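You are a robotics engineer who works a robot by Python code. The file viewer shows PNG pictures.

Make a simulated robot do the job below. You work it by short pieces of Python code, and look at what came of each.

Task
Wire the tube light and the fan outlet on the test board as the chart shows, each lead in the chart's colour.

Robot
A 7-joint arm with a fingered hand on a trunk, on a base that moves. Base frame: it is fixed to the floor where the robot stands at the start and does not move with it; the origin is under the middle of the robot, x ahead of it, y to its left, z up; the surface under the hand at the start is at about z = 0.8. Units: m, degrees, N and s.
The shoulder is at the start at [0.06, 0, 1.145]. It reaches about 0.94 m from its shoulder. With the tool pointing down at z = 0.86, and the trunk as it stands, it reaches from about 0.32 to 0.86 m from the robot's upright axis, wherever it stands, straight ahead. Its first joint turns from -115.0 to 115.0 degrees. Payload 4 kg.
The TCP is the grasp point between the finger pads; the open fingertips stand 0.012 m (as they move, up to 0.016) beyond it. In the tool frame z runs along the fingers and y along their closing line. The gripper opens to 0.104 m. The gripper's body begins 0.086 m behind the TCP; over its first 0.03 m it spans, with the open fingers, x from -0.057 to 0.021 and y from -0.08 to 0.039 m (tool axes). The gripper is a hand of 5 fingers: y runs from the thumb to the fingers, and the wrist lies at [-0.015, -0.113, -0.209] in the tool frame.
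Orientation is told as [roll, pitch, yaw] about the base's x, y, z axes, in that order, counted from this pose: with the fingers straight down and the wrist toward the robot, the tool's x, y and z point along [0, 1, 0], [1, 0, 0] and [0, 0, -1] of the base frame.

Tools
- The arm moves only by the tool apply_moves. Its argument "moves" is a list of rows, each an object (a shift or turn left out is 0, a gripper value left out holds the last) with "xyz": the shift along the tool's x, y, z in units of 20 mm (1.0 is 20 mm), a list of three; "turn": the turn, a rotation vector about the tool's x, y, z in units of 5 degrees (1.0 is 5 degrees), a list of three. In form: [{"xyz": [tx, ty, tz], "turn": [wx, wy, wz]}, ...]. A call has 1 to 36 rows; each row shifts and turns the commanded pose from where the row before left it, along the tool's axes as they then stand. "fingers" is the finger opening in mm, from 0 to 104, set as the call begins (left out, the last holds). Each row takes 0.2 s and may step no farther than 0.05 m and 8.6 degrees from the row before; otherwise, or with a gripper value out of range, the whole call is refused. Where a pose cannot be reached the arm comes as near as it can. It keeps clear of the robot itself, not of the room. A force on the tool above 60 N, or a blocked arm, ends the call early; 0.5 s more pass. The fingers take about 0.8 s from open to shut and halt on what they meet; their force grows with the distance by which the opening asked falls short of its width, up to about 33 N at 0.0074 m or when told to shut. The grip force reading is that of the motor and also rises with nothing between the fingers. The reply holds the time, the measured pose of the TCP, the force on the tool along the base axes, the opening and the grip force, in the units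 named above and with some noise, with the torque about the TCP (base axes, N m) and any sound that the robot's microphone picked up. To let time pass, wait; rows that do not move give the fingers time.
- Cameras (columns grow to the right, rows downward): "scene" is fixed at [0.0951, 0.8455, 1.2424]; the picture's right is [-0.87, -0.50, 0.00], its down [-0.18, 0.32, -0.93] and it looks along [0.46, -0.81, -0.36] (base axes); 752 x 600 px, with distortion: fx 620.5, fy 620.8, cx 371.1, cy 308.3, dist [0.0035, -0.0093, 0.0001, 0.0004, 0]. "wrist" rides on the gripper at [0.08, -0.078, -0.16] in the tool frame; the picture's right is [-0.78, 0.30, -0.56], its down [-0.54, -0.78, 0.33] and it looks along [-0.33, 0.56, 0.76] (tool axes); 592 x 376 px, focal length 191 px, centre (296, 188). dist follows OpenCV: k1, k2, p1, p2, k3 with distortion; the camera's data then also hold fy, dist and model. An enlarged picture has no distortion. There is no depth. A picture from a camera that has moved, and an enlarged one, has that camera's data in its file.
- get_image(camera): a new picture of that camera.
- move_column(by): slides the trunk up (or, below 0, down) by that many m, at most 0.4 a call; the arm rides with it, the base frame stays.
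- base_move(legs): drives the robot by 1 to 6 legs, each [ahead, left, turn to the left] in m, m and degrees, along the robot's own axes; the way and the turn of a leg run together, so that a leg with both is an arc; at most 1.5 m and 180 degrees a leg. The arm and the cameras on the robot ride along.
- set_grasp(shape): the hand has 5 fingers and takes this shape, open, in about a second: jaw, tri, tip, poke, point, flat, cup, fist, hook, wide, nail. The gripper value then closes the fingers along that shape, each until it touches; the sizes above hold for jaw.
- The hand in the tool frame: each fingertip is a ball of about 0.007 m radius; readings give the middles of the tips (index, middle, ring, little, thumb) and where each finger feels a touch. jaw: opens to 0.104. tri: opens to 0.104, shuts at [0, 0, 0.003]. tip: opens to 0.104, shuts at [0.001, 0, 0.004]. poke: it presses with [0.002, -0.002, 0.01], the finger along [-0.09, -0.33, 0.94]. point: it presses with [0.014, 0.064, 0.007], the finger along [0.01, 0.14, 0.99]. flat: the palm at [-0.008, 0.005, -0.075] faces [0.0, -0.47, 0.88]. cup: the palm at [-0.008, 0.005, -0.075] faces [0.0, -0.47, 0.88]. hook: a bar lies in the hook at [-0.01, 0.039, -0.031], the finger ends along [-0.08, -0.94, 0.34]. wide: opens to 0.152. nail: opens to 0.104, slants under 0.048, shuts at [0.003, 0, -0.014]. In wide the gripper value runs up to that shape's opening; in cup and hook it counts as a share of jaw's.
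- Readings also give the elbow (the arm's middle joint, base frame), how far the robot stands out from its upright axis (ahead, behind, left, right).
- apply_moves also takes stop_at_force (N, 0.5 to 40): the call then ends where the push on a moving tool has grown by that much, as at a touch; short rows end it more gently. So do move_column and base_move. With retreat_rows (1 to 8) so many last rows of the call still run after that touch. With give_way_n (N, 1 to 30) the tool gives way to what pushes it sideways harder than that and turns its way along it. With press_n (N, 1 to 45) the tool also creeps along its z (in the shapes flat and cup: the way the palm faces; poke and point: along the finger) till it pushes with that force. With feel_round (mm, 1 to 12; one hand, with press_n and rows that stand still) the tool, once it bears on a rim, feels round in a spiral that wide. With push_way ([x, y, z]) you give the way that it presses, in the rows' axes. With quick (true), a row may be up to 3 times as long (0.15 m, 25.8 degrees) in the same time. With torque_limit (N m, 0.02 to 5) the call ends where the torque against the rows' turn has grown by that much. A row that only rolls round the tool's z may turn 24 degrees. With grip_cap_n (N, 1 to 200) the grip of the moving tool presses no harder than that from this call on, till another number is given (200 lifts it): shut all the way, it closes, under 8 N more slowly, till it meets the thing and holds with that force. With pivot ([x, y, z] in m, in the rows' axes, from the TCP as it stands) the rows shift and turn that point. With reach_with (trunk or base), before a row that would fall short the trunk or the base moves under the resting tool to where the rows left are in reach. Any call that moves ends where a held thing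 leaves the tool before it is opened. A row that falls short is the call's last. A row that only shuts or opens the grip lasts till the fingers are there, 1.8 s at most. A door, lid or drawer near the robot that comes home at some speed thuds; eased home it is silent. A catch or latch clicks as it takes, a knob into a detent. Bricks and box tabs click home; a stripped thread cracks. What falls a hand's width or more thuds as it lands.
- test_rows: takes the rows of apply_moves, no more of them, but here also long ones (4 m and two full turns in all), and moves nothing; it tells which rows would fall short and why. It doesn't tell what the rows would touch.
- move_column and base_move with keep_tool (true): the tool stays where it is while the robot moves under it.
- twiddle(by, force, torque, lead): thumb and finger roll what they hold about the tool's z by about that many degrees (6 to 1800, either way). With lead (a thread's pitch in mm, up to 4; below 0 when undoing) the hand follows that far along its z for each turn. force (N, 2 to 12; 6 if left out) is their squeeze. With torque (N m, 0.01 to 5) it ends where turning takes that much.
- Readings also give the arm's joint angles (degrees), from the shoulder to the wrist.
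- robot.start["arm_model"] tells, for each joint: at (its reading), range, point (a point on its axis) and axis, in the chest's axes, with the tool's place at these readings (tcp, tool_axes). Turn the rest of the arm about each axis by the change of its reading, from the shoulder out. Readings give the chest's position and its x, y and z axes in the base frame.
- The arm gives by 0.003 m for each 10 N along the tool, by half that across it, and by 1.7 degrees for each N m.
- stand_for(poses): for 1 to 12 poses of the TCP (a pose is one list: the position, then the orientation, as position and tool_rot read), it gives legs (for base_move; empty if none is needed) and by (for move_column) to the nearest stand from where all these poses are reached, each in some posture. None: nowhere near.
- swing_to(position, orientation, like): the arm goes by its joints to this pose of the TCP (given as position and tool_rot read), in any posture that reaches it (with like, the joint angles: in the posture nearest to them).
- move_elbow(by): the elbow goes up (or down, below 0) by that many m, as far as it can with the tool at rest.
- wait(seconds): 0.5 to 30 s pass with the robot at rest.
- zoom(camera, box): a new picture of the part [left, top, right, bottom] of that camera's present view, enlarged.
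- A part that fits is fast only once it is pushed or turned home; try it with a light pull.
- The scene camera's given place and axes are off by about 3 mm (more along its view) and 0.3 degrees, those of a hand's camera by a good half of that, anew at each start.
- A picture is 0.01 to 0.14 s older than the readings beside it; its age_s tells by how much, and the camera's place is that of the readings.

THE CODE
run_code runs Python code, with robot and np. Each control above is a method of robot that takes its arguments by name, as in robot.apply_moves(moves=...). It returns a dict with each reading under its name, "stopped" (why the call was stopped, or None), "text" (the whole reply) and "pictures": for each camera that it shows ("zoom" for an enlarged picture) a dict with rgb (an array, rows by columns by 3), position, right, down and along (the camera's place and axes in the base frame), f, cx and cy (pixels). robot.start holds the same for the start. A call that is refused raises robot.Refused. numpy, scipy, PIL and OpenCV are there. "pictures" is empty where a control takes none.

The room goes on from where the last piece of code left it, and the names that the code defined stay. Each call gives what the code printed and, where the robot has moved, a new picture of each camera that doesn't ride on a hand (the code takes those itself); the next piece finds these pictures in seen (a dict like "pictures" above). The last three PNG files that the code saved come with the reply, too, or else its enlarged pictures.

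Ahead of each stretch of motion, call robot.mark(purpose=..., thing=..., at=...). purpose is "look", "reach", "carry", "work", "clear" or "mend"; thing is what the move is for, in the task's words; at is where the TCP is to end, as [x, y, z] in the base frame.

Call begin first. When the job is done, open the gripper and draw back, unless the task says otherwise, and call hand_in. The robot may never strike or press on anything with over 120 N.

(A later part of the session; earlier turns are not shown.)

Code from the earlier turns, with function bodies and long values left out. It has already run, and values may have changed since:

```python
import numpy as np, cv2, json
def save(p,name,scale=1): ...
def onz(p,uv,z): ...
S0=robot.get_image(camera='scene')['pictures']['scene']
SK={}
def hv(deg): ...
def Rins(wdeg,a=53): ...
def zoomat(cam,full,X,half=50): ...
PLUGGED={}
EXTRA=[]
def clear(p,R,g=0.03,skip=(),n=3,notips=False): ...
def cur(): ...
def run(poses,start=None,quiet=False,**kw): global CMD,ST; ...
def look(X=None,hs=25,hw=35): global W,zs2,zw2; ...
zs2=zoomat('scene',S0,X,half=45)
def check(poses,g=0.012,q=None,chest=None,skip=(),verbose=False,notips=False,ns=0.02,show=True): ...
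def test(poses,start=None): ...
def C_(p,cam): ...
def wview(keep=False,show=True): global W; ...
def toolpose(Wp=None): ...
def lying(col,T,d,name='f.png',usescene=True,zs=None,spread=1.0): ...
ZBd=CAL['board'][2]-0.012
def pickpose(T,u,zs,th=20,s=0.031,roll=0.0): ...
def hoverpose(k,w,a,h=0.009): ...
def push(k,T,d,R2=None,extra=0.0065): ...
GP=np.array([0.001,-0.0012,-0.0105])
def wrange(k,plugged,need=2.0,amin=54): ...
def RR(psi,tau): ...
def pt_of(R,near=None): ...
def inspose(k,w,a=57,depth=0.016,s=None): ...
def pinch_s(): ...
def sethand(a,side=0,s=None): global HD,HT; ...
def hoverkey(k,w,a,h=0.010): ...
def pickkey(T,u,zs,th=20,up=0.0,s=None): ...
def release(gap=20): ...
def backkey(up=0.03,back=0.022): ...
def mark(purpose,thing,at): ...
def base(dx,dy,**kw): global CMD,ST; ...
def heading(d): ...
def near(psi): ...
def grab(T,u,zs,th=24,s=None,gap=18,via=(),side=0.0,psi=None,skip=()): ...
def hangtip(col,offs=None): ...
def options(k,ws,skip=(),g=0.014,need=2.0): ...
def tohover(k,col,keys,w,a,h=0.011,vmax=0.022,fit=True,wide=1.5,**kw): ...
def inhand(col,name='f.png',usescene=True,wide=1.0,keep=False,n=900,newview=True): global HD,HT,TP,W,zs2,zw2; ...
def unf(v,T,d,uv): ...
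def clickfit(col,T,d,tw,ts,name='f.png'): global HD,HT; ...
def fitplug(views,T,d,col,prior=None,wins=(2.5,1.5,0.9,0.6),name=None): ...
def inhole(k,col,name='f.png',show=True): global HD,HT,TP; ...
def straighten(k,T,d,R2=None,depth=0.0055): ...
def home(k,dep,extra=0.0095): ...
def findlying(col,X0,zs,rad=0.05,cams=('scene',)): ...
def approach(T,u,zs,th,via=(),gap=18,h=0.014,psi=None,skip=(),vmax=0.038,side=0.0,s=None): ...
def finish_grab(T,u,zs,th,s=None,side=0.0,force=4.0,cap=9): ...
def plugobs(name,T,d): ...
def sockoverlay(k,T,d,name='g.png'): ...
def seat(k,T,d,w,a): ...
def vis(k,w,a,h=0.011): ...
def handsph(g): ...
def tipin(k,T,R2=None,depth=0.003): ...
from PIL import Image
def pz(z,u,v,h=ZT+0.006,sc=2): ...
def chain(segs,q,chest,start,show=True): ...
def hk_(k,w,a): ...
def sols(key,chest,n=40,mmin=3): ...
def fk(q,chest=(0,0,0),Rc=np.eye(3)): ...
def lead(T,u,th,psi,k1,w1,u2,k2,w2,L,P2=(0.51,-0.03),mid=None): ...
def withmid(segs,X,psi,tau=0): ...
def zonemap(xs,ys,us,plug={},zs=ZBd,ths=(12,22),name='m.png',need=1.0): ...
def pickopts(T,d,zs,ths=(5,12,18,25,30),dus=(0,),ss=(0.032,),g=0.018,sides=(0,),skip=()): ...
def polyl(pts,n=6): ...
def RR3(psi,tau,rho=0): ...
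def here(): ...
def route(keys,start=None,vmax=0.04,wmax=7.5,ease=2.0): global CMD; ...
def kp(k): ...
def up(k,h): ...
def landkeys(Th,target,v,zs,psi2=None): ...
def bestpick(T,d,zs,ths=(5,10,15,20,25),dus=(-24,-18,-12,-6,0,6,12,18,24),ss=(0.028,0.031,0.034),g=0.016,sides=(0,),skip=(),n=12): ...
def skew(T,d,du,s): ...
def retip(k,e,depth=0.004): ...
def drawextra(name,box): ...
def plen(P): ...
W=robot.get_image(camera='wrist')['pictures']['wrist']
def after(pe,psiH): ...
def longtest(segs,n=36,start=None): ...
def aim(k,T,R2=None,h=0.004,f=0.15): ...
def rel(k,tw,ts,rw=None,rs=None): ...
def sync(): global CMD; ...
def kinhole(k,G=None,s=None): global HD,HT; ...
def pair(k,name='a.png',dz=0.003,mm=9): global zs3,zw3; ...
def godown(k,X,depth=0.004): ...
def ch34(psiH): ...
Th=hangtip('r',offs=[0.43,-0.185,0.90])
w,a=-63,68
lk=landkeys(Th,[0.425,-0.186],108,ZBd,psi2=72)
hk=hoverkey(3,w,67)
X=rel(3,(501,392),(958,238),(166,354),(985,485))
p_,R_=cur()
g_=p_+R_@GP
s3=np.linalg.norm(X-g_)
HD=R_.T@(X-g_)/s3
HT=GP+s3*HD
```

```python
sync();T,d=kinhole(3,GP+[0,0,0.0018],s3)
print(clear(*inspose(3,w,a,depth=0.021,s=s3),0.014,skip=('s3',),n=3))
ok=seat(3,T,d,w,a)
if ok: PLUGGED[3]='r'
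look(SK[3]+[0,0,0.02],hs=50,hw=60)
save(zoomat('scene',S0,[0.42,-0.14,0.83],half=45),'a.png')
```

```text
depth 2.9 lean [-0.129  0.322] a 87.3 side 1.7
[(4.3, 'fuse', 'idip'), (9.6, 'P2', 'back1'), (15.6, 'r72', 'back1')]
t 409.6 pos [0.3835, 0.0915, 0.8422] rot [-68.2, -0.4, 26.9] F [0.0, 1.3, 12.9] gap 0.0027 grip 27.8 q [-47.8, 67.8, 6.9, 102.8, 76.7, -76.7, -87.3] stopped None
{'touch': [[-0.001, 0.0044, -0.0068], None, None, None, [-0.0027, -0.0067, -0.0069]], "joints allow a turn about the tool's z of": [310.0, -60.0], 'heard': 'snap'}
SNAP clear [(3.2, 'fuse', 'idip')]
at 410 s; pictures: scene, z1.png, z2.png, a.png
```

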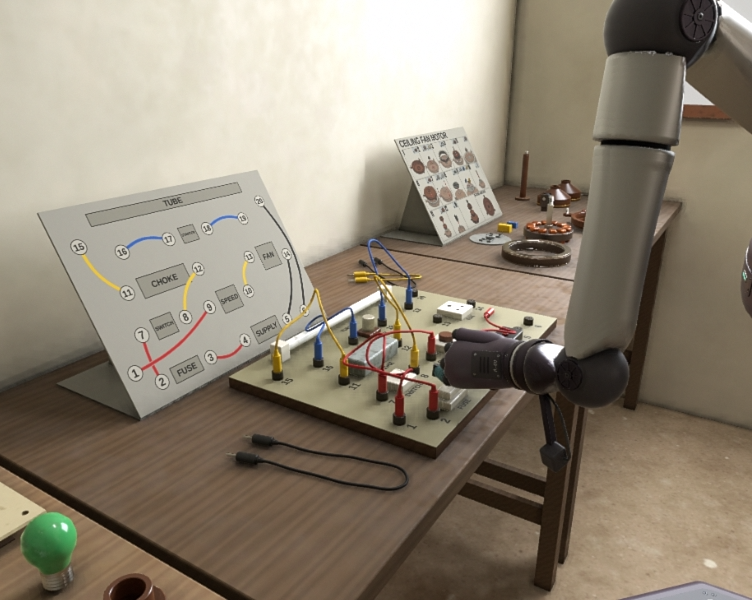

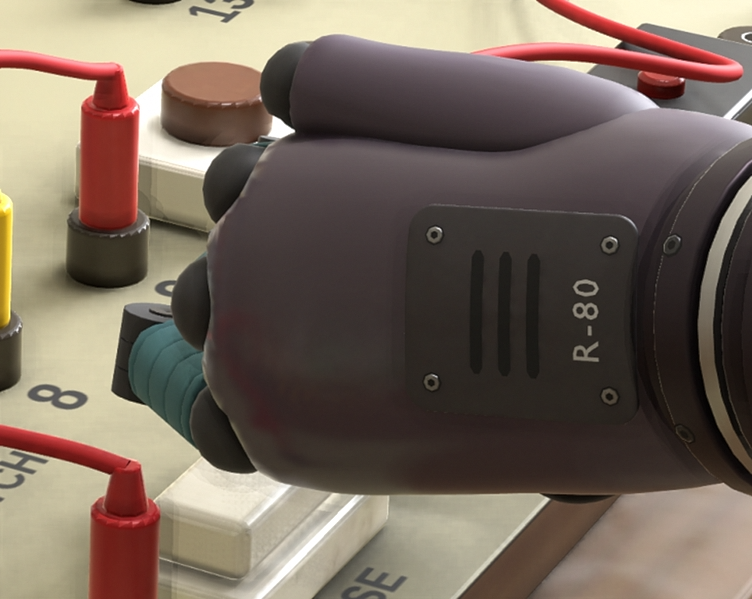

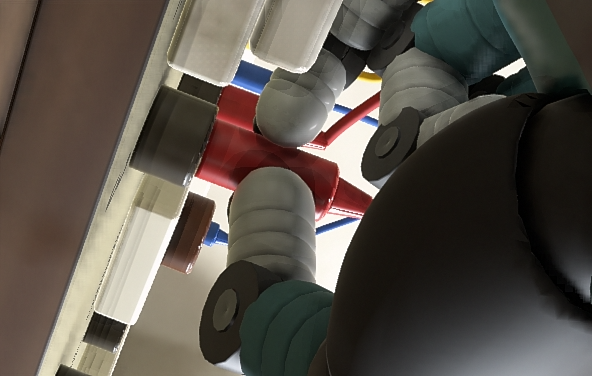

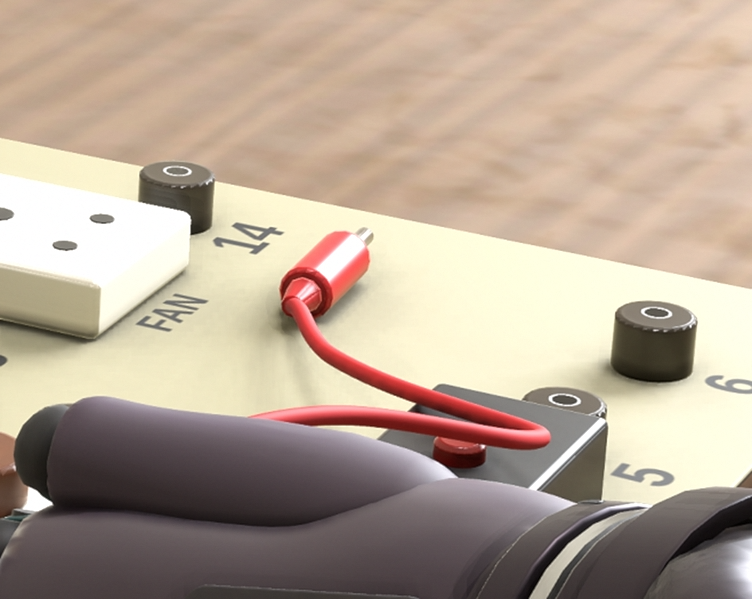

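```python
T1,d1=findlying('r',[0.435,-0.15],ZBd,0.035);T1,d1=lying('r',T1,d1,usescene='only',zs=ZBd)
bestpick(T1,d1,ZBd,ss=(0.030,0.033),n=10)
pickopts(T1,d1,ZBd,ths=(10,20),ss=(0.032,),g=0.016)
```

```text
found [ 0.439  -0.1505  0.8242] 104 9.0
scores [np.float64(8.8), np.float64(7.4), np.float64(9.3), np.float64(8.8), np.float64(8.2)]
tip [ 0.438  -0.1282  0.8243] u 94.3 slope 0.1 at30 [ 0.4402 -0.1581  0.8242]
(0.033, -24, 0, 25, [(0.2, 'fan', 'idip'), (5.9, 's14', 'ipip')])
(0.033, -24, 0, 20, [(0.1, 'fan', 'idip'), (6.6, 's14', 'ipip')])
(0.033, -24, 0, 15, [(0.0, 'fan', 'idip'), (7.1, 's14', 'idip')])
(0.033, -24, 0, 10, [(-0.1, 'fan', 'idip'), (7.2, 's14', 'idip')])
(0.033, -24, 0, 5, [(-0.2, 'fan', 'idip'), (7.2, 's14', 'idip')])
(0.033, -18, 0, 25, [(-3.2, 'fan', 'idip'), (5.7, 's14', 'mpip')])
(0.033, -18, 0, 20, [(-3.3, 'fan', 'idip'), (6.6, 's14', 'mpip')])
(0.03, -24, 0, 25, [(-2.7, 'fan', 'idip'), (6.2, 's14', 'ipip')])
(0.033, -18, 0, 15, [(-3.4, 'fan', 'idip'), (7.5, 's14', 'mpip')])
(0.03, -24, 0, 20, [(-2.8, 'fan', 'idip'), (7.1, 's14', 'ipip')])
s 0.032 du 0 side 0 th 10 [(-9.5, 'fan', 'idip'), (8.1, 's14', 'rpip'), (16.4, 'table', 'ttip')]
s 0.032 du 0 side 0 th 20 [(-9.6, 'fan', 'idip'), (3.0, 's14', 'rpip'), (16.4, 'table', 'ttip')]
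at 410 s; pictures: f.png
```

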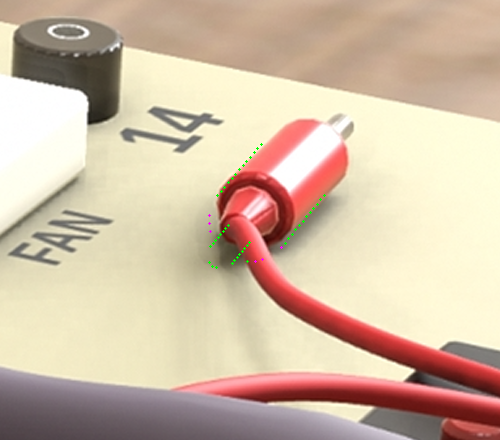

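```python
T1,d1=lying('r',np.array([0.439,-0.152,0.8242])+0.029*hv(274),hv(274),usescene='only',zs=ZBd,spread=2)
bestpick(T1,d1,ZBd,ss=(0.030,0.033),n=10,sides=(0,0.002))
pickopts(T1,d1,ZBd,ths=(10,20),ss=(0.032,),g=0.016)
```

```text
scores [np.float64(14.5), np.float64(14.4), np.float64(14.5), np.float64(14.5), np.float64(14.0)]
tip [ 0.4413 -0.192   0.8241] u 271.7 slope -0.2 at30 [ 0.4404 -0.162   0.8241]
(0.03, -24, 0, 10, [(1.9, 'fan', 'tip'), (2.0, 's14', 'tip')])
(0.03, -24, 0, 15, [(1.5, 'fan', 'tip'), (2.2, 's14', 'tip')])
(0.03, -24, 0, 5, [(1.8, 's14', 'tip'), (2.3, 'fan', 'tip')])
(0.03, -24, 0.002, 5, [(1.6, 'fan', 'tip'), (3.5, 's14', 'tip')])
(0.03, -24, 0, 20, [(1.1, 'fan', 'tip'), (2.4, 's14', 'tip')])
(0.03, -24, 0.002, 10, [(1.2, 'fan', 'tip'), (3.7, 's14', 'tip')])
(0.03, -24, 0, 25, [(0.7, 'fan', 'tip'), (2.7, 's14', 'tip')])
(0.03, -24, 0.002, 15, [(0.8, 'fan', 'tip'), (3.9, 's14', 'tip')])
(0.03, -24, 0.002, 20, [(0.4, 'fan', 'tip'), (4.1, 's14', 'tip')])
(0.03, -24, 0.002, 25, [(-0.0, 'fan', 'tip'), (4.3, 's14', 'tip')])
s 0.032 du 0 side 0 th 10 [(-9.5, 'fan', 'tip'), (14.8, 's6', 'ipip'), (16.4, 's14', 'tip')]
s 0.032 du 0 side 0 th 20 [(-9.7, 'fan', 'tip'), (14.7, 's6', 'ipip'), (16.4, 'table', 'ttip')]
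at 410 s; pictures: f.png
```

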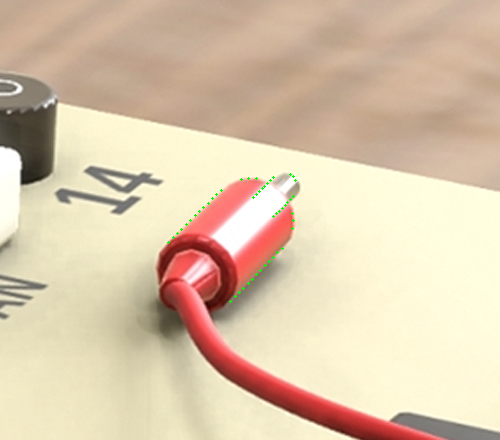

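```python
Ts,us=skew(T1,d1,-21,0.029);pk=pickkey(Ts,us,ZBd,12,s=0.029);h4=hoverkey(4,84,64)
via=[backkey(0.018,0.024),(np.array([0.375,0.07,0.94]),48,-40),(np.array([0.41,-0.05,0.945]),112,-8)]
longtest([('pick',via+[up((pk[0],158,12),0.046),(pk[0],158,12)]),('in4',[up((pk[0],158,12),0.04),(np.array([0.40,-0.05,0.92]),168,-30),up(h4,0.03),h4])])
mark('clear','red plug in socket 3',kp(via[0])[0]);release(16);via[0]=backkey(0.018,0.024)
mark('reach','red lead, free plug',kp(pk)[0])
r=approach(Ts,us,ZBd,12,via=via,s=0.029,gap=15,h=0.02,psi=us-90,skip=('P3',))
if r:
    wview();T1,d1=findlying('r',T1-0.03*d1,ZBd,0.025,cams=('wrist',));T1,d1=lying('r',T1,d1,usescene=False,zs=ZBd)
    Image.fromarray(W['rgb']).resize((1184,752),Image.LANCZOS).save('b.png')
```

```text
every row is in reach [('pick', 22), ('in4', 34)]
rows 25 ik err 0.0001 margin 9 q end [  31.   88.   64.   60.  -56.  103. -133.] clear (-3.1, 'P2', 'imcp', 0) arm 0.069
every row is in reach
t 416.3 pos [0.4409, -0.1636, 0.8311] rot [12.1, -0.5, 160.5] F [-0.8, 0.4, 0.2] gap 0.015 grip 0.0 q [30.5, 86.7, 62.0, 59.2, -54.1, 102.8, -133.7] stopped None
{"joints allow a turn about the tool's z of": [360.0, -50.0]}
  off mm [ 1.0215 -0.5585 -0.3453] deg [ 0.07  0.5  -0.2 ]
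rings [6, 13, 14] corr [-0.04  0.41 -0.61 -0.49  0.46  1.17] max res 0.8
found [ 0.4409 -0.1645  0.8242] 268 9.9
scores [np.float64(25.4), np.float64(25.4), np.float64(25.4), np.float64(25.4), np.float64(25.4)]
tip [ 0.4416 -0.1931  0.8242] u 271.1 slope 0.2 at30 [ 0.441  -0.1631  0.8242]
at 416 s; pictures: scene, f.png, b.png
```

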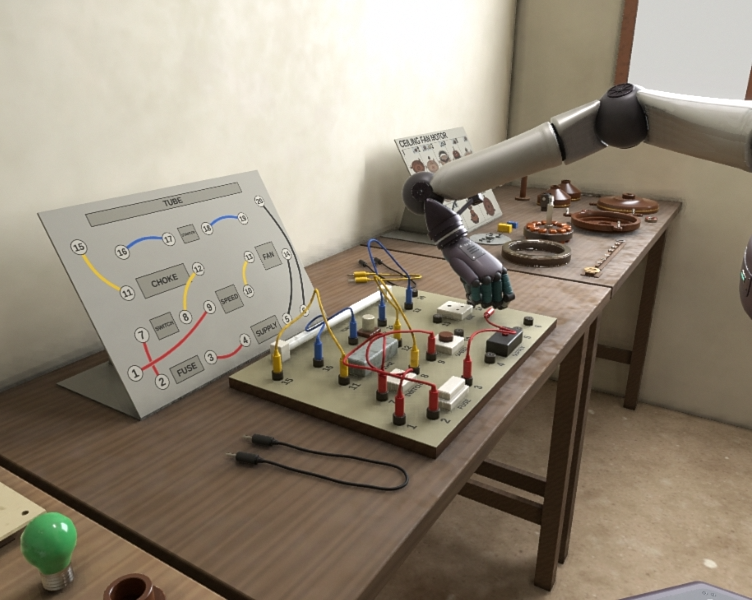

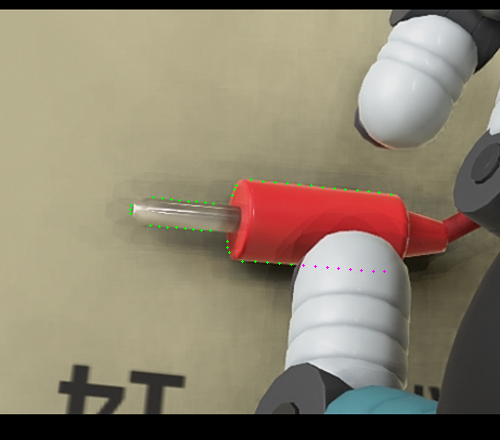

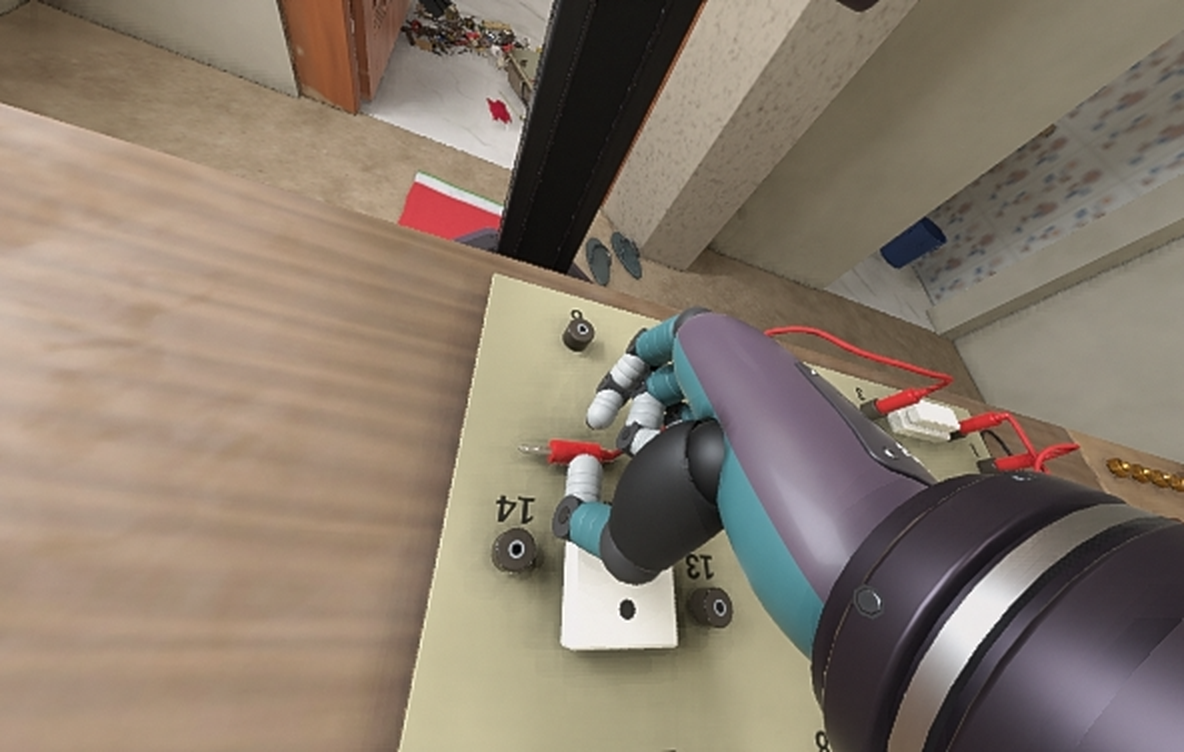

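```python
bestpick(T1,d1,ZBd,ths=(8,12),dus=(-24,-21,-18,-15),ss=(0.027,0.029,0.031),g=0.015,sides=(0,0.001,0.002),n=10)
save(zoomat('scene',S0,[0.46,-0.17,0.83],half=25),'a.png')
```

```text
(0.027, -18, 0.002, 8, [(2.1, 'fan', 'tip'), (2.2, 's14', 'tip')])
(0.027, -18, 0.002, 12, [(1.8, 'fan', 'tip'), (2.4, 's14', 'tip')])
(0.027, -18, 0.001, 12, [(1.6, 's14', 'tip'), (2.1, 'fan', 'tip')])
(0.029, -21, 0.001, 12, [(1.8, 'fan', 'tip'), (2.1, 's14', 'tip')])
(0.029, -21, 0.002, 8, [(1.9, 'fan', 'tip'), (2.8, 's14', 'tip')])
(0.029, -21, 0.001, 8, [(1.9, 's14', 'tip'), (2.2, 'fan', 'tip')])
(0.027, -18, 0.001, 8, [(1.4, 's14', 'tip'), (2.4, 'fan', 'tip')])
(0.029, -24, 0.002, 12, [(2.1, 's14', 'tip'), (3.2, 'fan', 'tip')])
(0.027, -15, 0, 8, [(0.8, 'fan', 'tip'), (1.9, 's14', 'tip')])
(0.029, -21, 0.002, 12, [(1.5, 'fan', 'tip'), (3.0, 's14', 'tip')])
at 416 s; pictures: a.png
```

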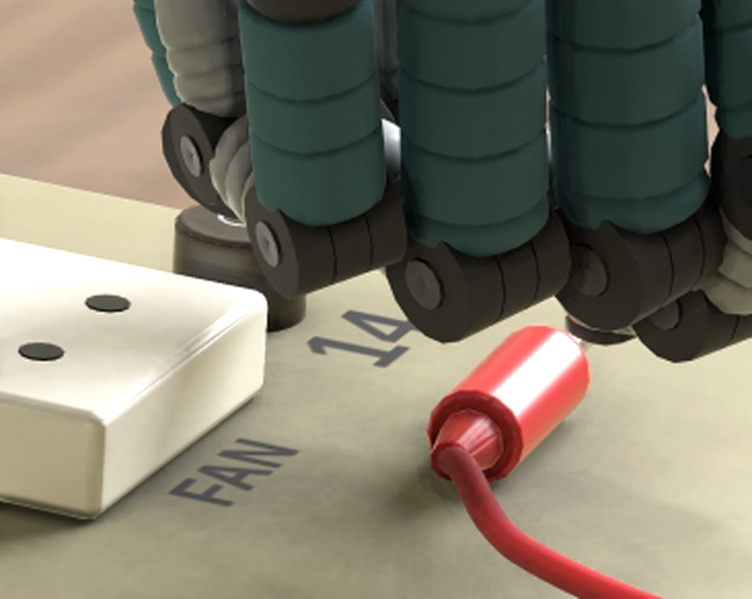

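```python
Ts,us=skew(T1,d1,-21,0.029)
ok=finish_grab(Ts,us,ZBd,12,s=0.029,side=0.0012,force=3.5);print(ok)
look(hs=30,hw=60)
sethand(80,0,0.030);options(4,[65,70,75,80,85,90,95,100])
```

```text
pads over surface 6.4 mm touch stop [None, None, None, None, [-0.0059, -0.0347, -0.0234]]
gap 0.0067 grip 9.0 F [2.1, -3.5, 1.7] touch [[0.0033, 0.0044, -0.014], None, None, None, [0.0043, -0.0082, -0.0133]]
True
4 w 65 final a None (-0.8, 'supply', 'tprox') tip-in a 63 (5.0, 's6', 'cam')
4 w 70 final a None (1.3, 'supply', 'tprox') tip-in a 67 (5.0, 'board', 'cam')
4 w 75 final a 55 (2.3, 'supply', 'tmcp') tip-in a 67 (5.0, 'board', 'cam')
4 w 80 final a 58 (2.1, 'supply', 'tmcp') tip-in a 67 (5.0, 'board', 'cam')
4 w 85 final a 62 (2.8, 'supply', 'tmcp') tip-in a 67 (5.0, 'board', 'cam')
4 w 90 final a 62 (3.0, 'fan', 'cam') tip-in a 66 (3.3, 'fan', 'cam')
4 w 95 final a 59 (4.6, 'fan', 'cam') tip-in a 63 (5.9, 'fan', 'cam')
4 w 100 final a 58 (3.7, 'fan', 'cam') tip-in a 63 (4.9, 'fan', 'cam')
at 420 s; pictures: scene, z1.png, z2.png
```

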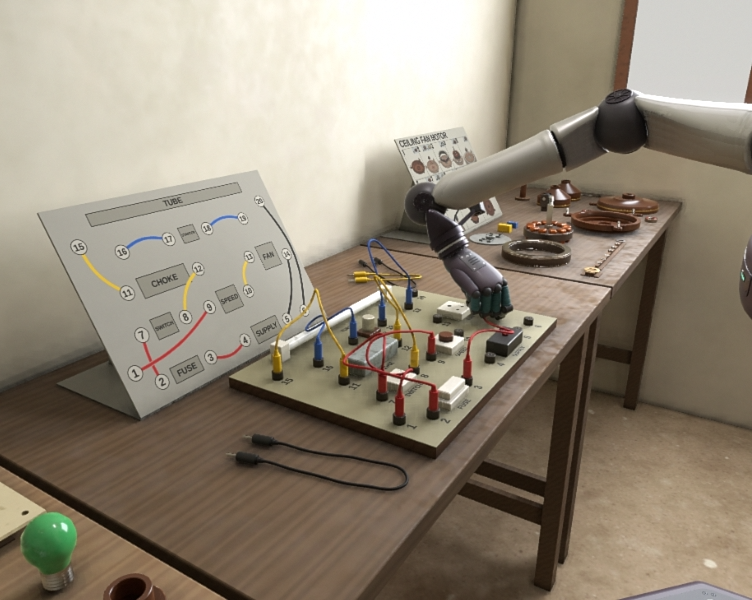

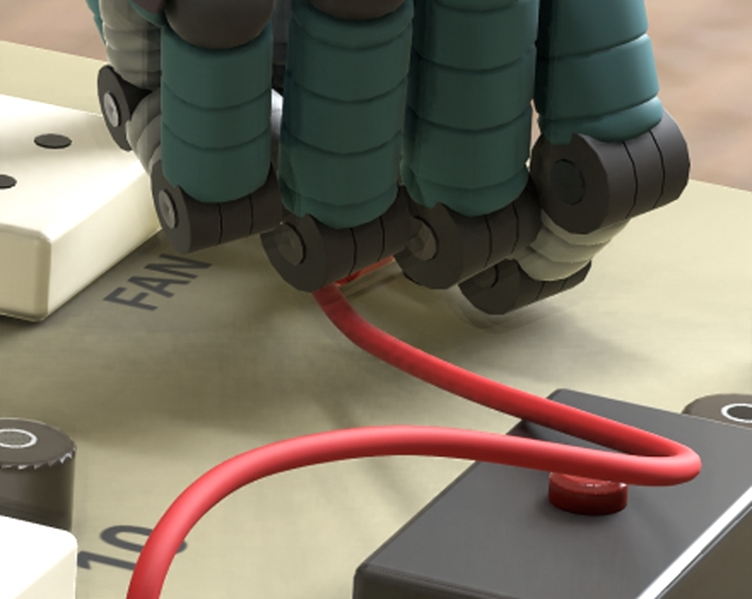

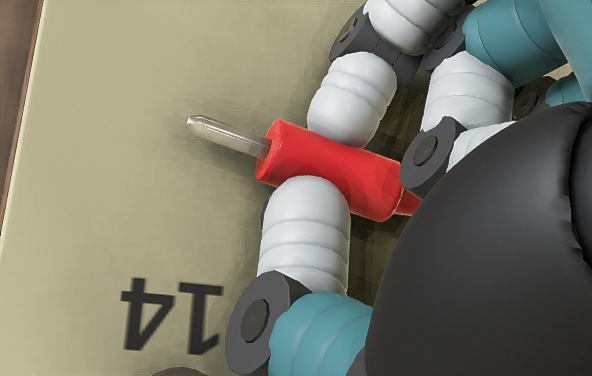

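```python
Xb=onz(C_(zs2,'scene'),np.array([588,478.]),0.851);print('button',Xb,onz(C_(zs2,'scene'),np.array([588,500.]),0.847))
EXTRA.append(('button',np.array([[Xb[0],Xb[1],0.846]]),0.0065))
for w_ in(80,85,90,95):
    for a_ in(54,57,60): print(w_,a_,clear(*inspose(4,w_,a_,depth=0.0195,s=0.028),0.014,skip=('s4',),n=3))
```

```text
button [ 0.3664 -0.0288  0.851 ] [ 0.3669 -0.0312  0.847 ]
80 54 [(5.2, 'supply', 'tprox'), (12.1, 'board', 'itip'), (17.3, 'speed', 'tip')]
80 57 [(3.2, 'supply', 'tmcp'), (12.0, 'board', 'itip'), (16.5, 'button', 'tmcp')]
80 60 [(1.2, 'supply', 'tmcp'), (10.0, 'board', 'cam'), (15.6, 'button', 'tmcp')]
85 54 [(7.4, 'supply', 'tprox'), (12.1, 'board', 'itip'), (16.4, 'speed', 'tip')]
85 57 [(5.8, 'supply', 'tmcp'), (12.0, 'board', 'itip'), (16.3, 'speed', 'tip')]
85 60 [(4.2, 'supply', 'tmcp'), (10.0, 'board', 'cam'), (16.0, 'button', 'palm')]
90 54 [(9.3, 'supply', 'mdip'), (12.1, 'board', 'itip'), (15.8, 'speed', 'tip')]
90 57 [(8.2, 'supply', 'mdip'), (12.0, 'board', 'itip'), (14.6, 'fan', 'cam')]
90 60 [(7.1, 'supply', 'mdip'), (7.3, 'fan', 'cam'), (10.0, 'board', 'cam')]
95 54 [(9.0, 'supply', 'mdip'), (12.1, 'board', 'itip'), (15.4, 'speed', 'tip')]
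95 57 [(7.9, 'supply', 'mdip'), (10.1, 'fan', 'cam'), (12.0, 'board', 'itip')]
95 60 [(1.9, 'fan', 'cam'), (6.8, 'supply', 'mdip'), (9.2, 's14', 'cam')]
at 420 s; pictures: none, as the robot has not moved
```

```python
g,psi,tau=here();w,a=88,59;sethand(80,0,0.0285)
hk=hoverkey(4,w,64,0.010);mark('carry','red plug for socket 4',kp(hk)[0])
T,d=tohover(4,'r',[(g+[-0.001,0,0.028],psi,tau),(np.array([0.415,-0.10,0.935]),166,-12),(np.array([0.385,-0.015,0.94]),174,-45)],w,64,h=0.010,vmax=0.024,grip_cap_n=11)
pair(4,dz=0.0045);save(zoomat('scene',S0,[0.38,0.04,0.88],half=70),'b.png')
```

```text
rows 17 ik err 0.0002 margin 0 q end [  48.  112.   86.   79.  -42.   92. -172.] clear (2.9, 'fan', 'tip', 0) arm 0.060
would fall short: row 17 (row 17: the arm would meet the robot's body; short by 0.005 m and 1.0 degrees; another posture of the arm reaches the last pose; with reach_with the robot looks for a place from which the rows are in reach)
ring expected at [158. 419.] [984. 485.]
at 420 s; pictures: scene, a.png, b.png
```

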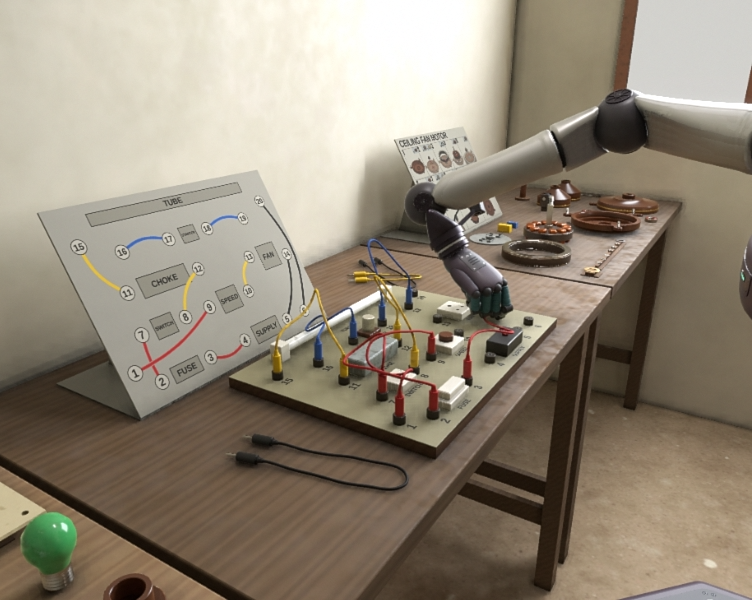

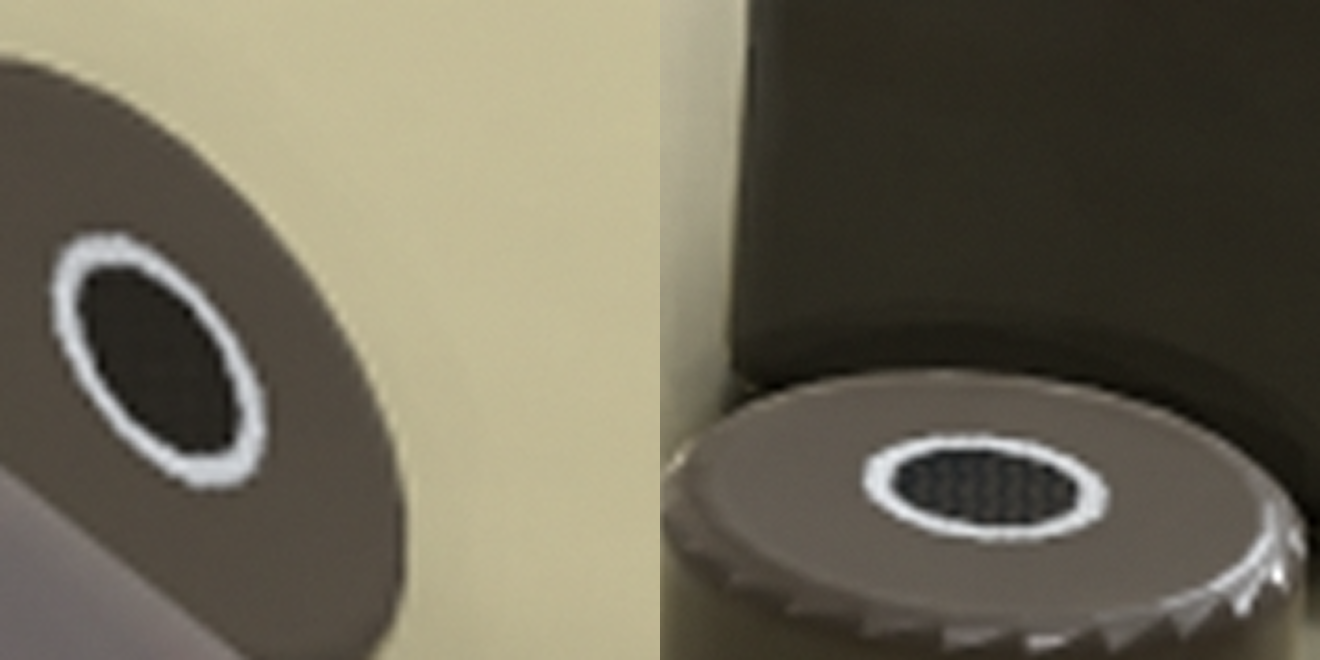

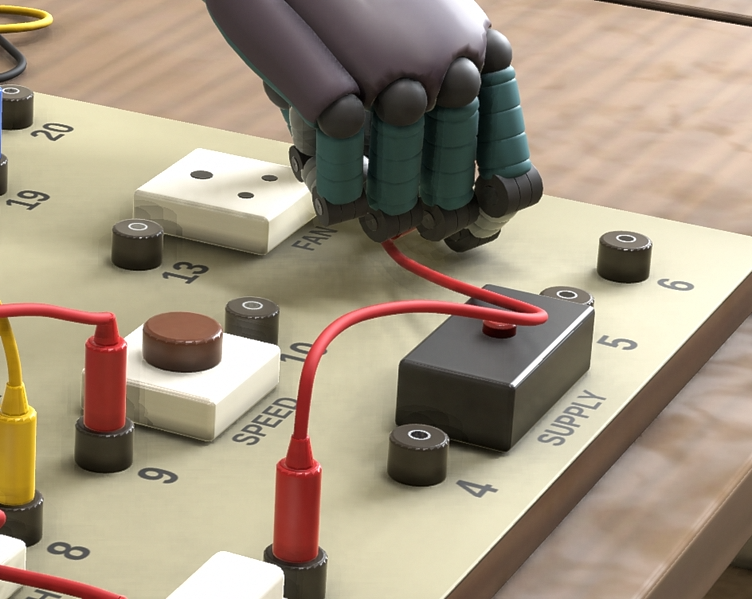

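```python
for w_,at,af in((86,62,58),(84,62,58),(82,62,57),(80,61,56),(84,59,57)):
    hk=hoverkey(4,w_,at,0.010);pf,Rf=inspose(4,w_,af,depth=0.024,s=0.028)
    ks=[(g+[-0.001,0,0.028],psi,tau),(np.array([0.415,-0.10,0.935]),164,-12),(np.array([0.385,-0.015,0.94]),w_+86,-45),up(hk,0.028),hk,up(hk,-0.014),(pf+Rf@GP,w_+90,-af)]
    poses=route(ks,vmax=0.022);print(w_,at,af);check(poses,ns=0,skip=('s4',));test(poses)
```

```text
86 62 58
rows 19 ik err 0.0002 margin 0 q end [  48.  110.   81.   79.  -43.   88. -171.] clear (2.8, 'supply', 'tmcp', 18) arm 0.061
would fall short: row 18 (row 18: the arm would meet the robot's body; short by 0.015 m and 2.0 degrees; another posture of the arm reaches the last pose; with reach_with the robot looks for a place from which the rows are in reach)
84 62 58
rows 19 ik err 0.0002 margin 0 q end [  49.  109.   80.   80.  -42.   85. -171.] clear (1.5, 'supply', 'tmcp', 18) arm 0.061
every row is in reach
82 62 57
rows 19 ik err 0.0000 margin 1 q end [  50.  109.   79.   82.  -42.   83. -169.] clear (0.7, 'supply', 'tmcp', 18) arm 0.060
every row is in reach
80 61 56
rows 19 ik err 0.0000 margin 3 q end [  51.  108.   79.   83.  -43.   81. -167.] clear (0.1, 'supply', 'tmcp', 18) arm 0.060
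every row is in reach
84 59 57
rows 19 ik err 0.0001 margin 2 q end [  49.  108.   80.   81.  -42.   85. -170.] clear (2.0, 'supply', 'tmcp', 18) arm 0.060
every row is in reach
at 420 s; pictures: scene
```

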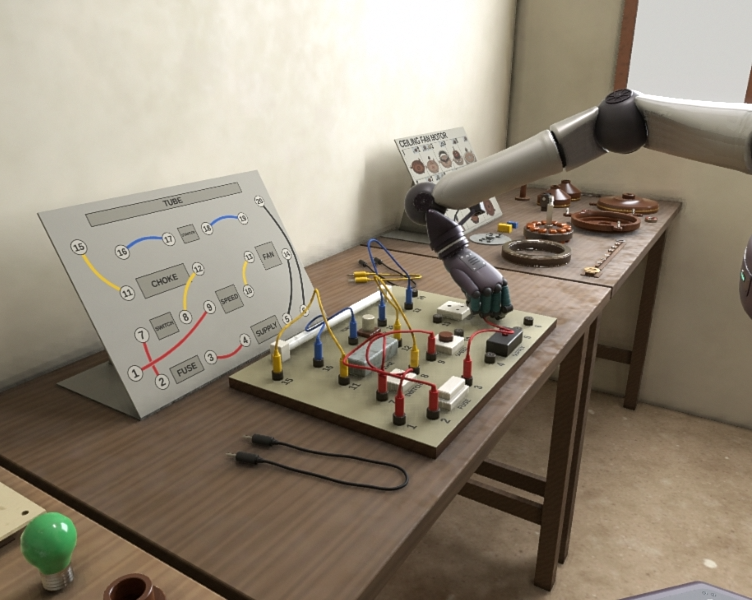

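```python
w,a=83,57
hk=hoverkey(4,w,61,0.010);mark('carry','red plug for socket 4',kp(hk)[0])
T,d=tohover(4,'r',[(g+[-0.001,0,0.028],psi,tau),(np.array([0.415,-0.10,0.935]),164,-12),(np.array([0.385,-0.015,0.94]),w+86,-45)],w,61,h=0.010,vmax=0.024,grip_cap_n=11)
if T is not None: pair(4,dz=0.0045);save(zoomat('scene',S0,[0.38,0.04,0.88],half=70),'b.png')
```

```text
rows 17 ik err 0.0001 margin 3 q end [  50.  108.   82.   83.  -39.   84. -169.] clear (2.9, 'fan', 'tip', 0) arm 0.060
every row is in reach
t 423.9 pos [0.3743, 0.0314, 0.8616] rot [-60.8, -0.1, 173.3] F [-0.1, -0.3, 0.3] gap 0.0051 grip 5.4 q [49.7, 107.3, 81.8, 83.1, -38.9, 84.5, -169.9] stopped None
{'touch': [[0.0039, 0.0036, -0.0119], None, None, None, [0.0041, -0.0064, -0.0132]], "joints allow a turn about the tool's z of": [0.0, 0.0]}
  off mm [-1.1775 -0.2463 -1.3529] deg [-0.19  0.12  0.3 ]
rings [5, 10] corr [-0.21  1.81  0.33 -0.15  0.01 -0.22] max res 0.1
scores [np.float64(32.0), np.float64(32.0), np.float64(32.0), np.float64(28.6), np.float64(31.0)]
a 79.3 side -6.7 s 26.8 axis off pinch [-0.1  1.6  1.3]
tip-socket [ 1.3505  3.3697 10.213 ] [ 0.0822 -0.3262 -0.9417]
ring expected at [173. 278.] [984. 485.]
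at 424 s; pictures: scene, f.png, a.png, b.png
```

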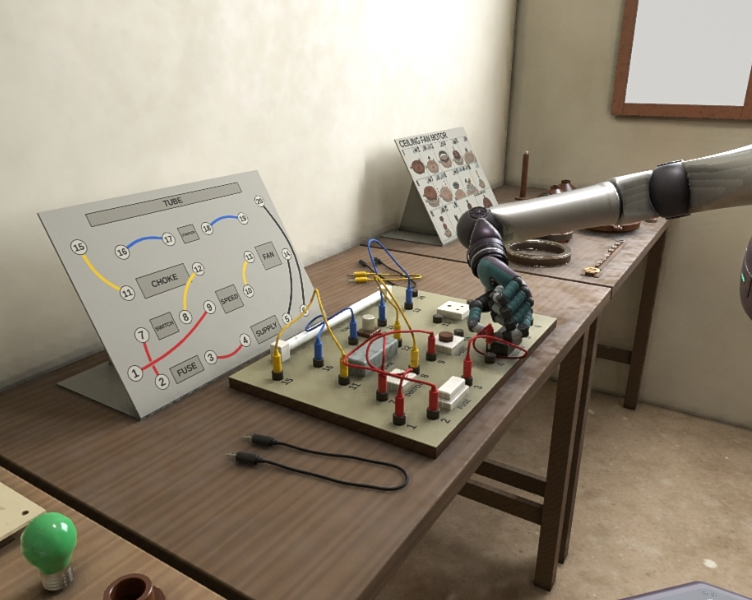

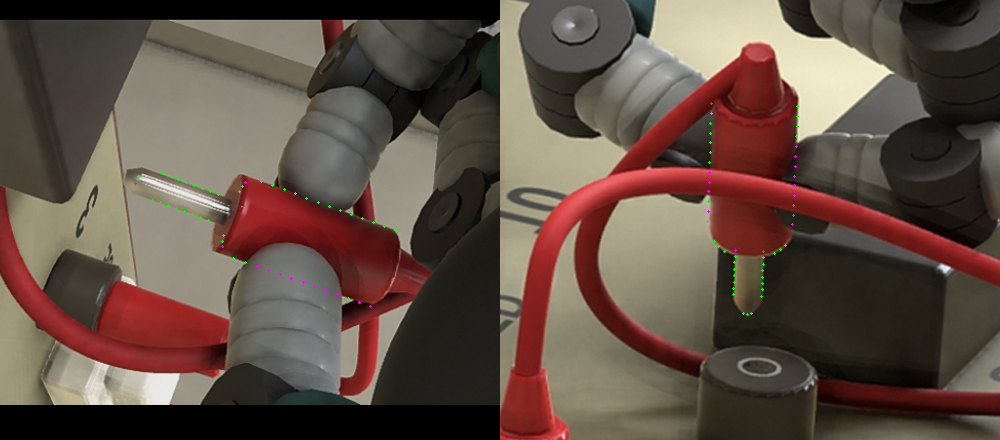

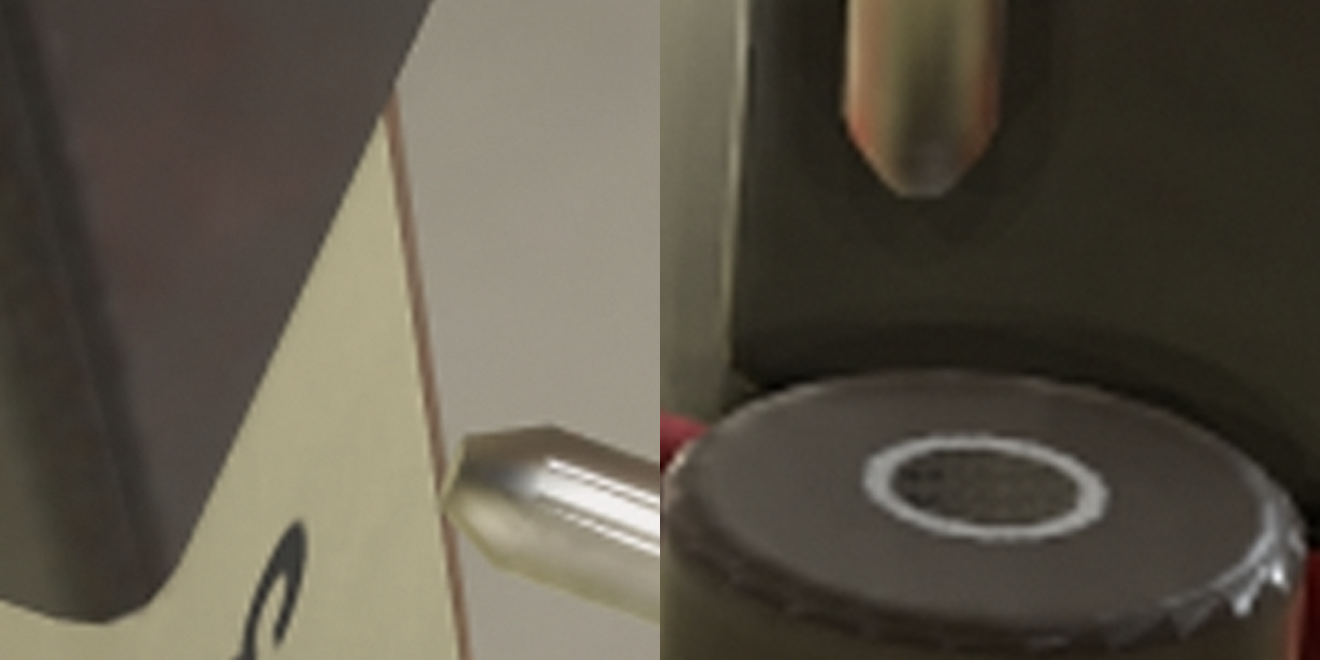

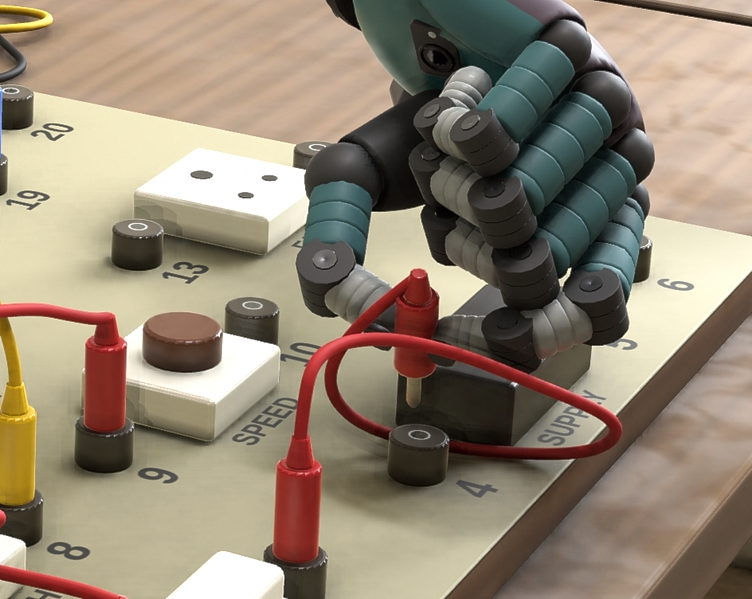

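```python
X=rel(4,(455,472),(921,190),None,(986,486))
G4=HT-pinch_s()*HD;s4=pinch_s()
X=(X+T)/2;print((X-SK[4])*1000)
mark('work','red plug into socket 4',inspose(4,w,a,s=s4)[0])
r=godown(4,X,0.0035);wview(show=False);pair(4)
```

```text
tip-socket [2.0521 1.2388 8.708 ] miss [0.0888 0.0888]
[1.7013 2.3042 9.4605]
t 426.1 pos [0.3741, 0.0298, 0.852] rot [-60.7, -0.1, 173.3] F [0.0, 0.2, 0.6] gap 0.0052 grip 7.5 q [49.9, 107.9, 80.9, 82.5, -39.4, 84.5, -171.0] stopped stopped in row 6: the force on the tool changed by as much as was asked; the commanded pose now lies on the row's line, as far along as the tool got
{'touch': [[0.0034, 0.0047, -0.0121], None, None, None, [0.0028, -0.0064, -0.0119]], "joints allow a turn about the tool's z of": [0.0, 0.0], 'stopped in row 6': "the force on the tool changed by as much as was asked; the commanded pose now lies on the row's line, as far along as the tool got"}
  off mm [0.3239 0.458  2.0076] deg [-0.29  0.14  0.3 ]
ring expected at [224. 297.] [987. 437.]
at 426 s; pictures: scene, a.png
```

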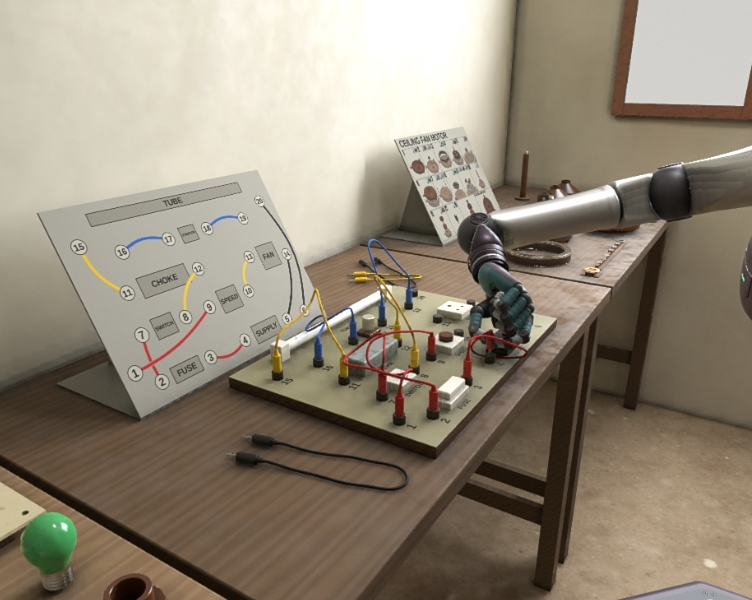

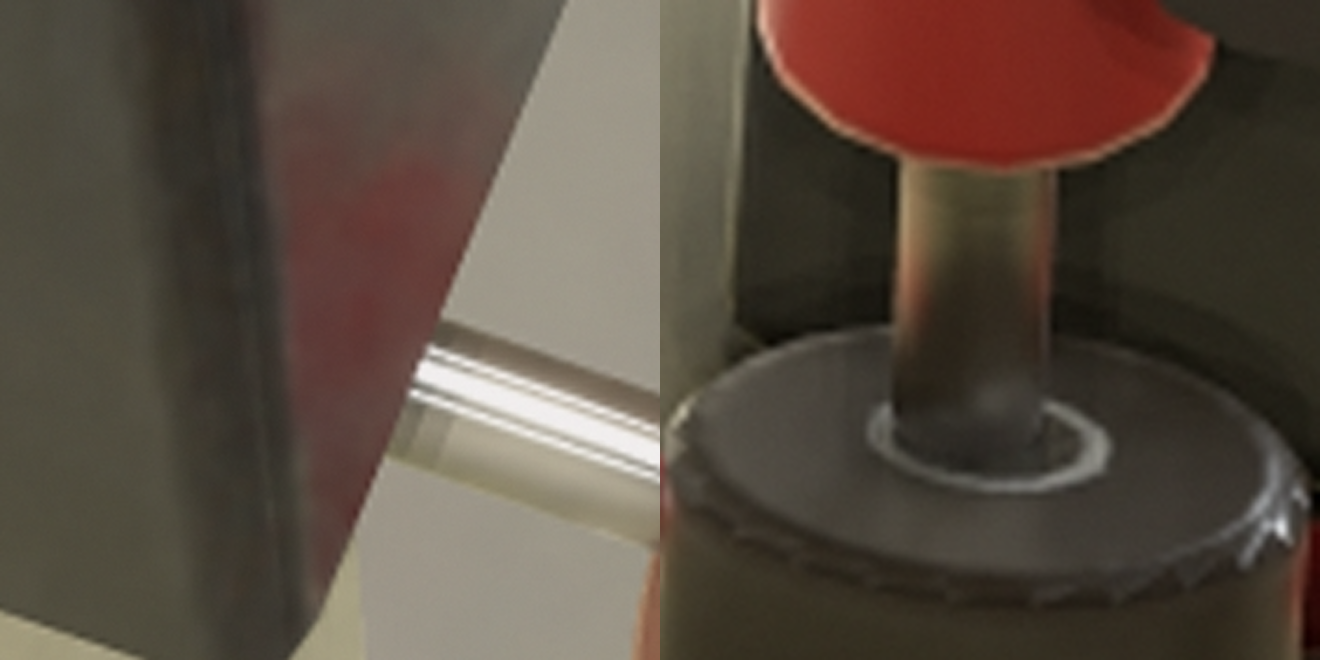

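```python
sync();T,d=kinhole(4,G4,s4)
poses,dep=straighten(4,T,d,Rins(w,a),depth=0.003);test(poses);r=run(poses,stop_at_force=6)
wview(show=False);pair(4);print(dep,clear(*cur(),0.012,skip=('s4',)))
```

```text
depth -0.2 lean [ 0.061 -0.325] a 79.2 side -5.7
every row is in reach
t 427.6 pos [0.3752, 0.0205, 0.848] rot [-57.2, 0.2, 172.8] F [-1.1, -0.1, 0.7] gap 0.0046 grip 8.5 q [50.0, 106.1, 80.0, 82.9, -40.3, 84.0, -169.0] stopped None
{'touch': [[0.0052, 0.0036, -0.0087], None, None, None, [0.002, -0.0067, -0.0113]], "joints allow a turn about the tool's z of": [20.0, -10.0]}
  off mm [-0.5619 -0.2654 -0.7743] deg [ 0.17 -0.22 -0.2 ]
ring expected at [227. 299.] [987. 437.]
0.004 [(9.7, 'supply', 'ttip'), (24.1, 'button', 'itip'), (25.2, 'speed', 'tip')]
at 428 s; pictures: scene, a.png
```

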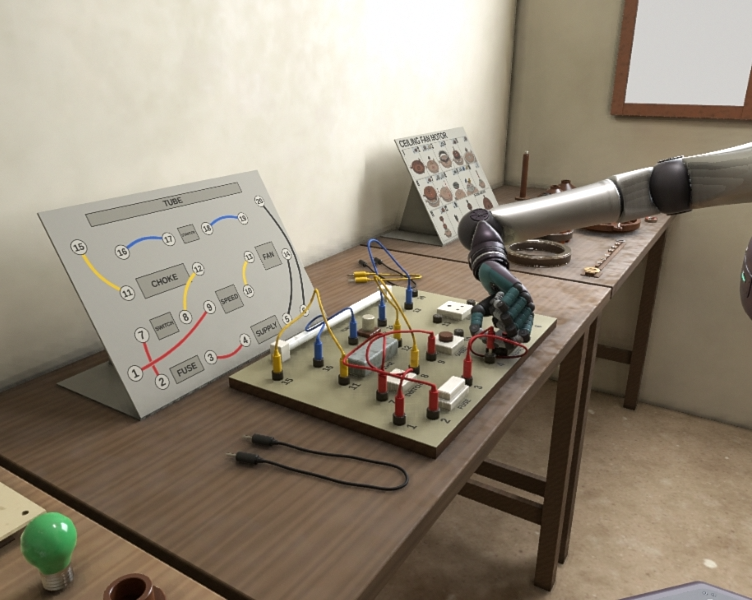

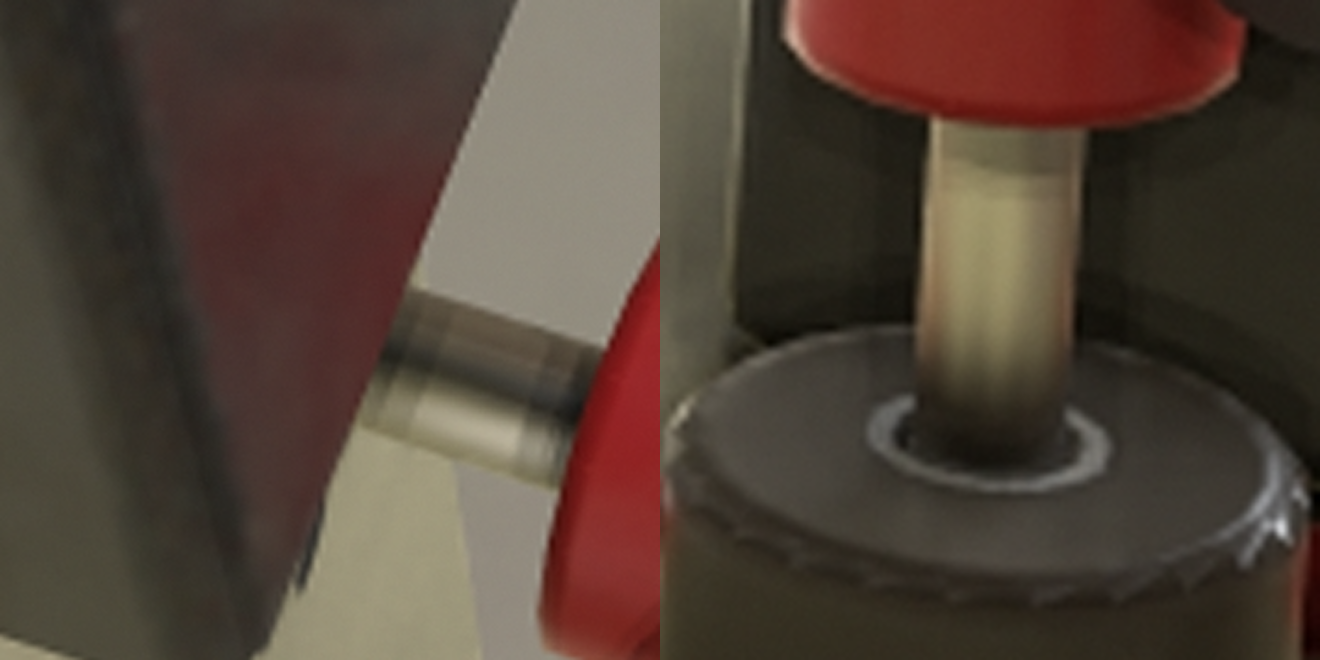

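```python
ok=home(4,0.0035)
if ok: PLUGGED[4]='r'
save(zoomat('scene',S0,[0.38,0.03,0.85],half=45),'b.png')
```

```text
t 429.4 pos [0.3743, 0.0204, 0.8347] rot [-57.3, 0.3, 172.8] F [-2.0, 3.5, 12.8] gap 0.0047 grip 27.8 q [49.5, 107.2, 79.0, 81.6, -40.8, 83.8, -170.5] stopped None
{'touch': [[0.0024, 0.0047, -0.0078], None, None, None, [0.0023, -0.0068, -0.0103]], "joints allow a turn about the tool's z of": [10.0, 0.0], 'heard': 'snap'}
SNAP clear [(4.9, 'supply', 'tmcp')]
at 429 s; pictures: scene, b.png
```

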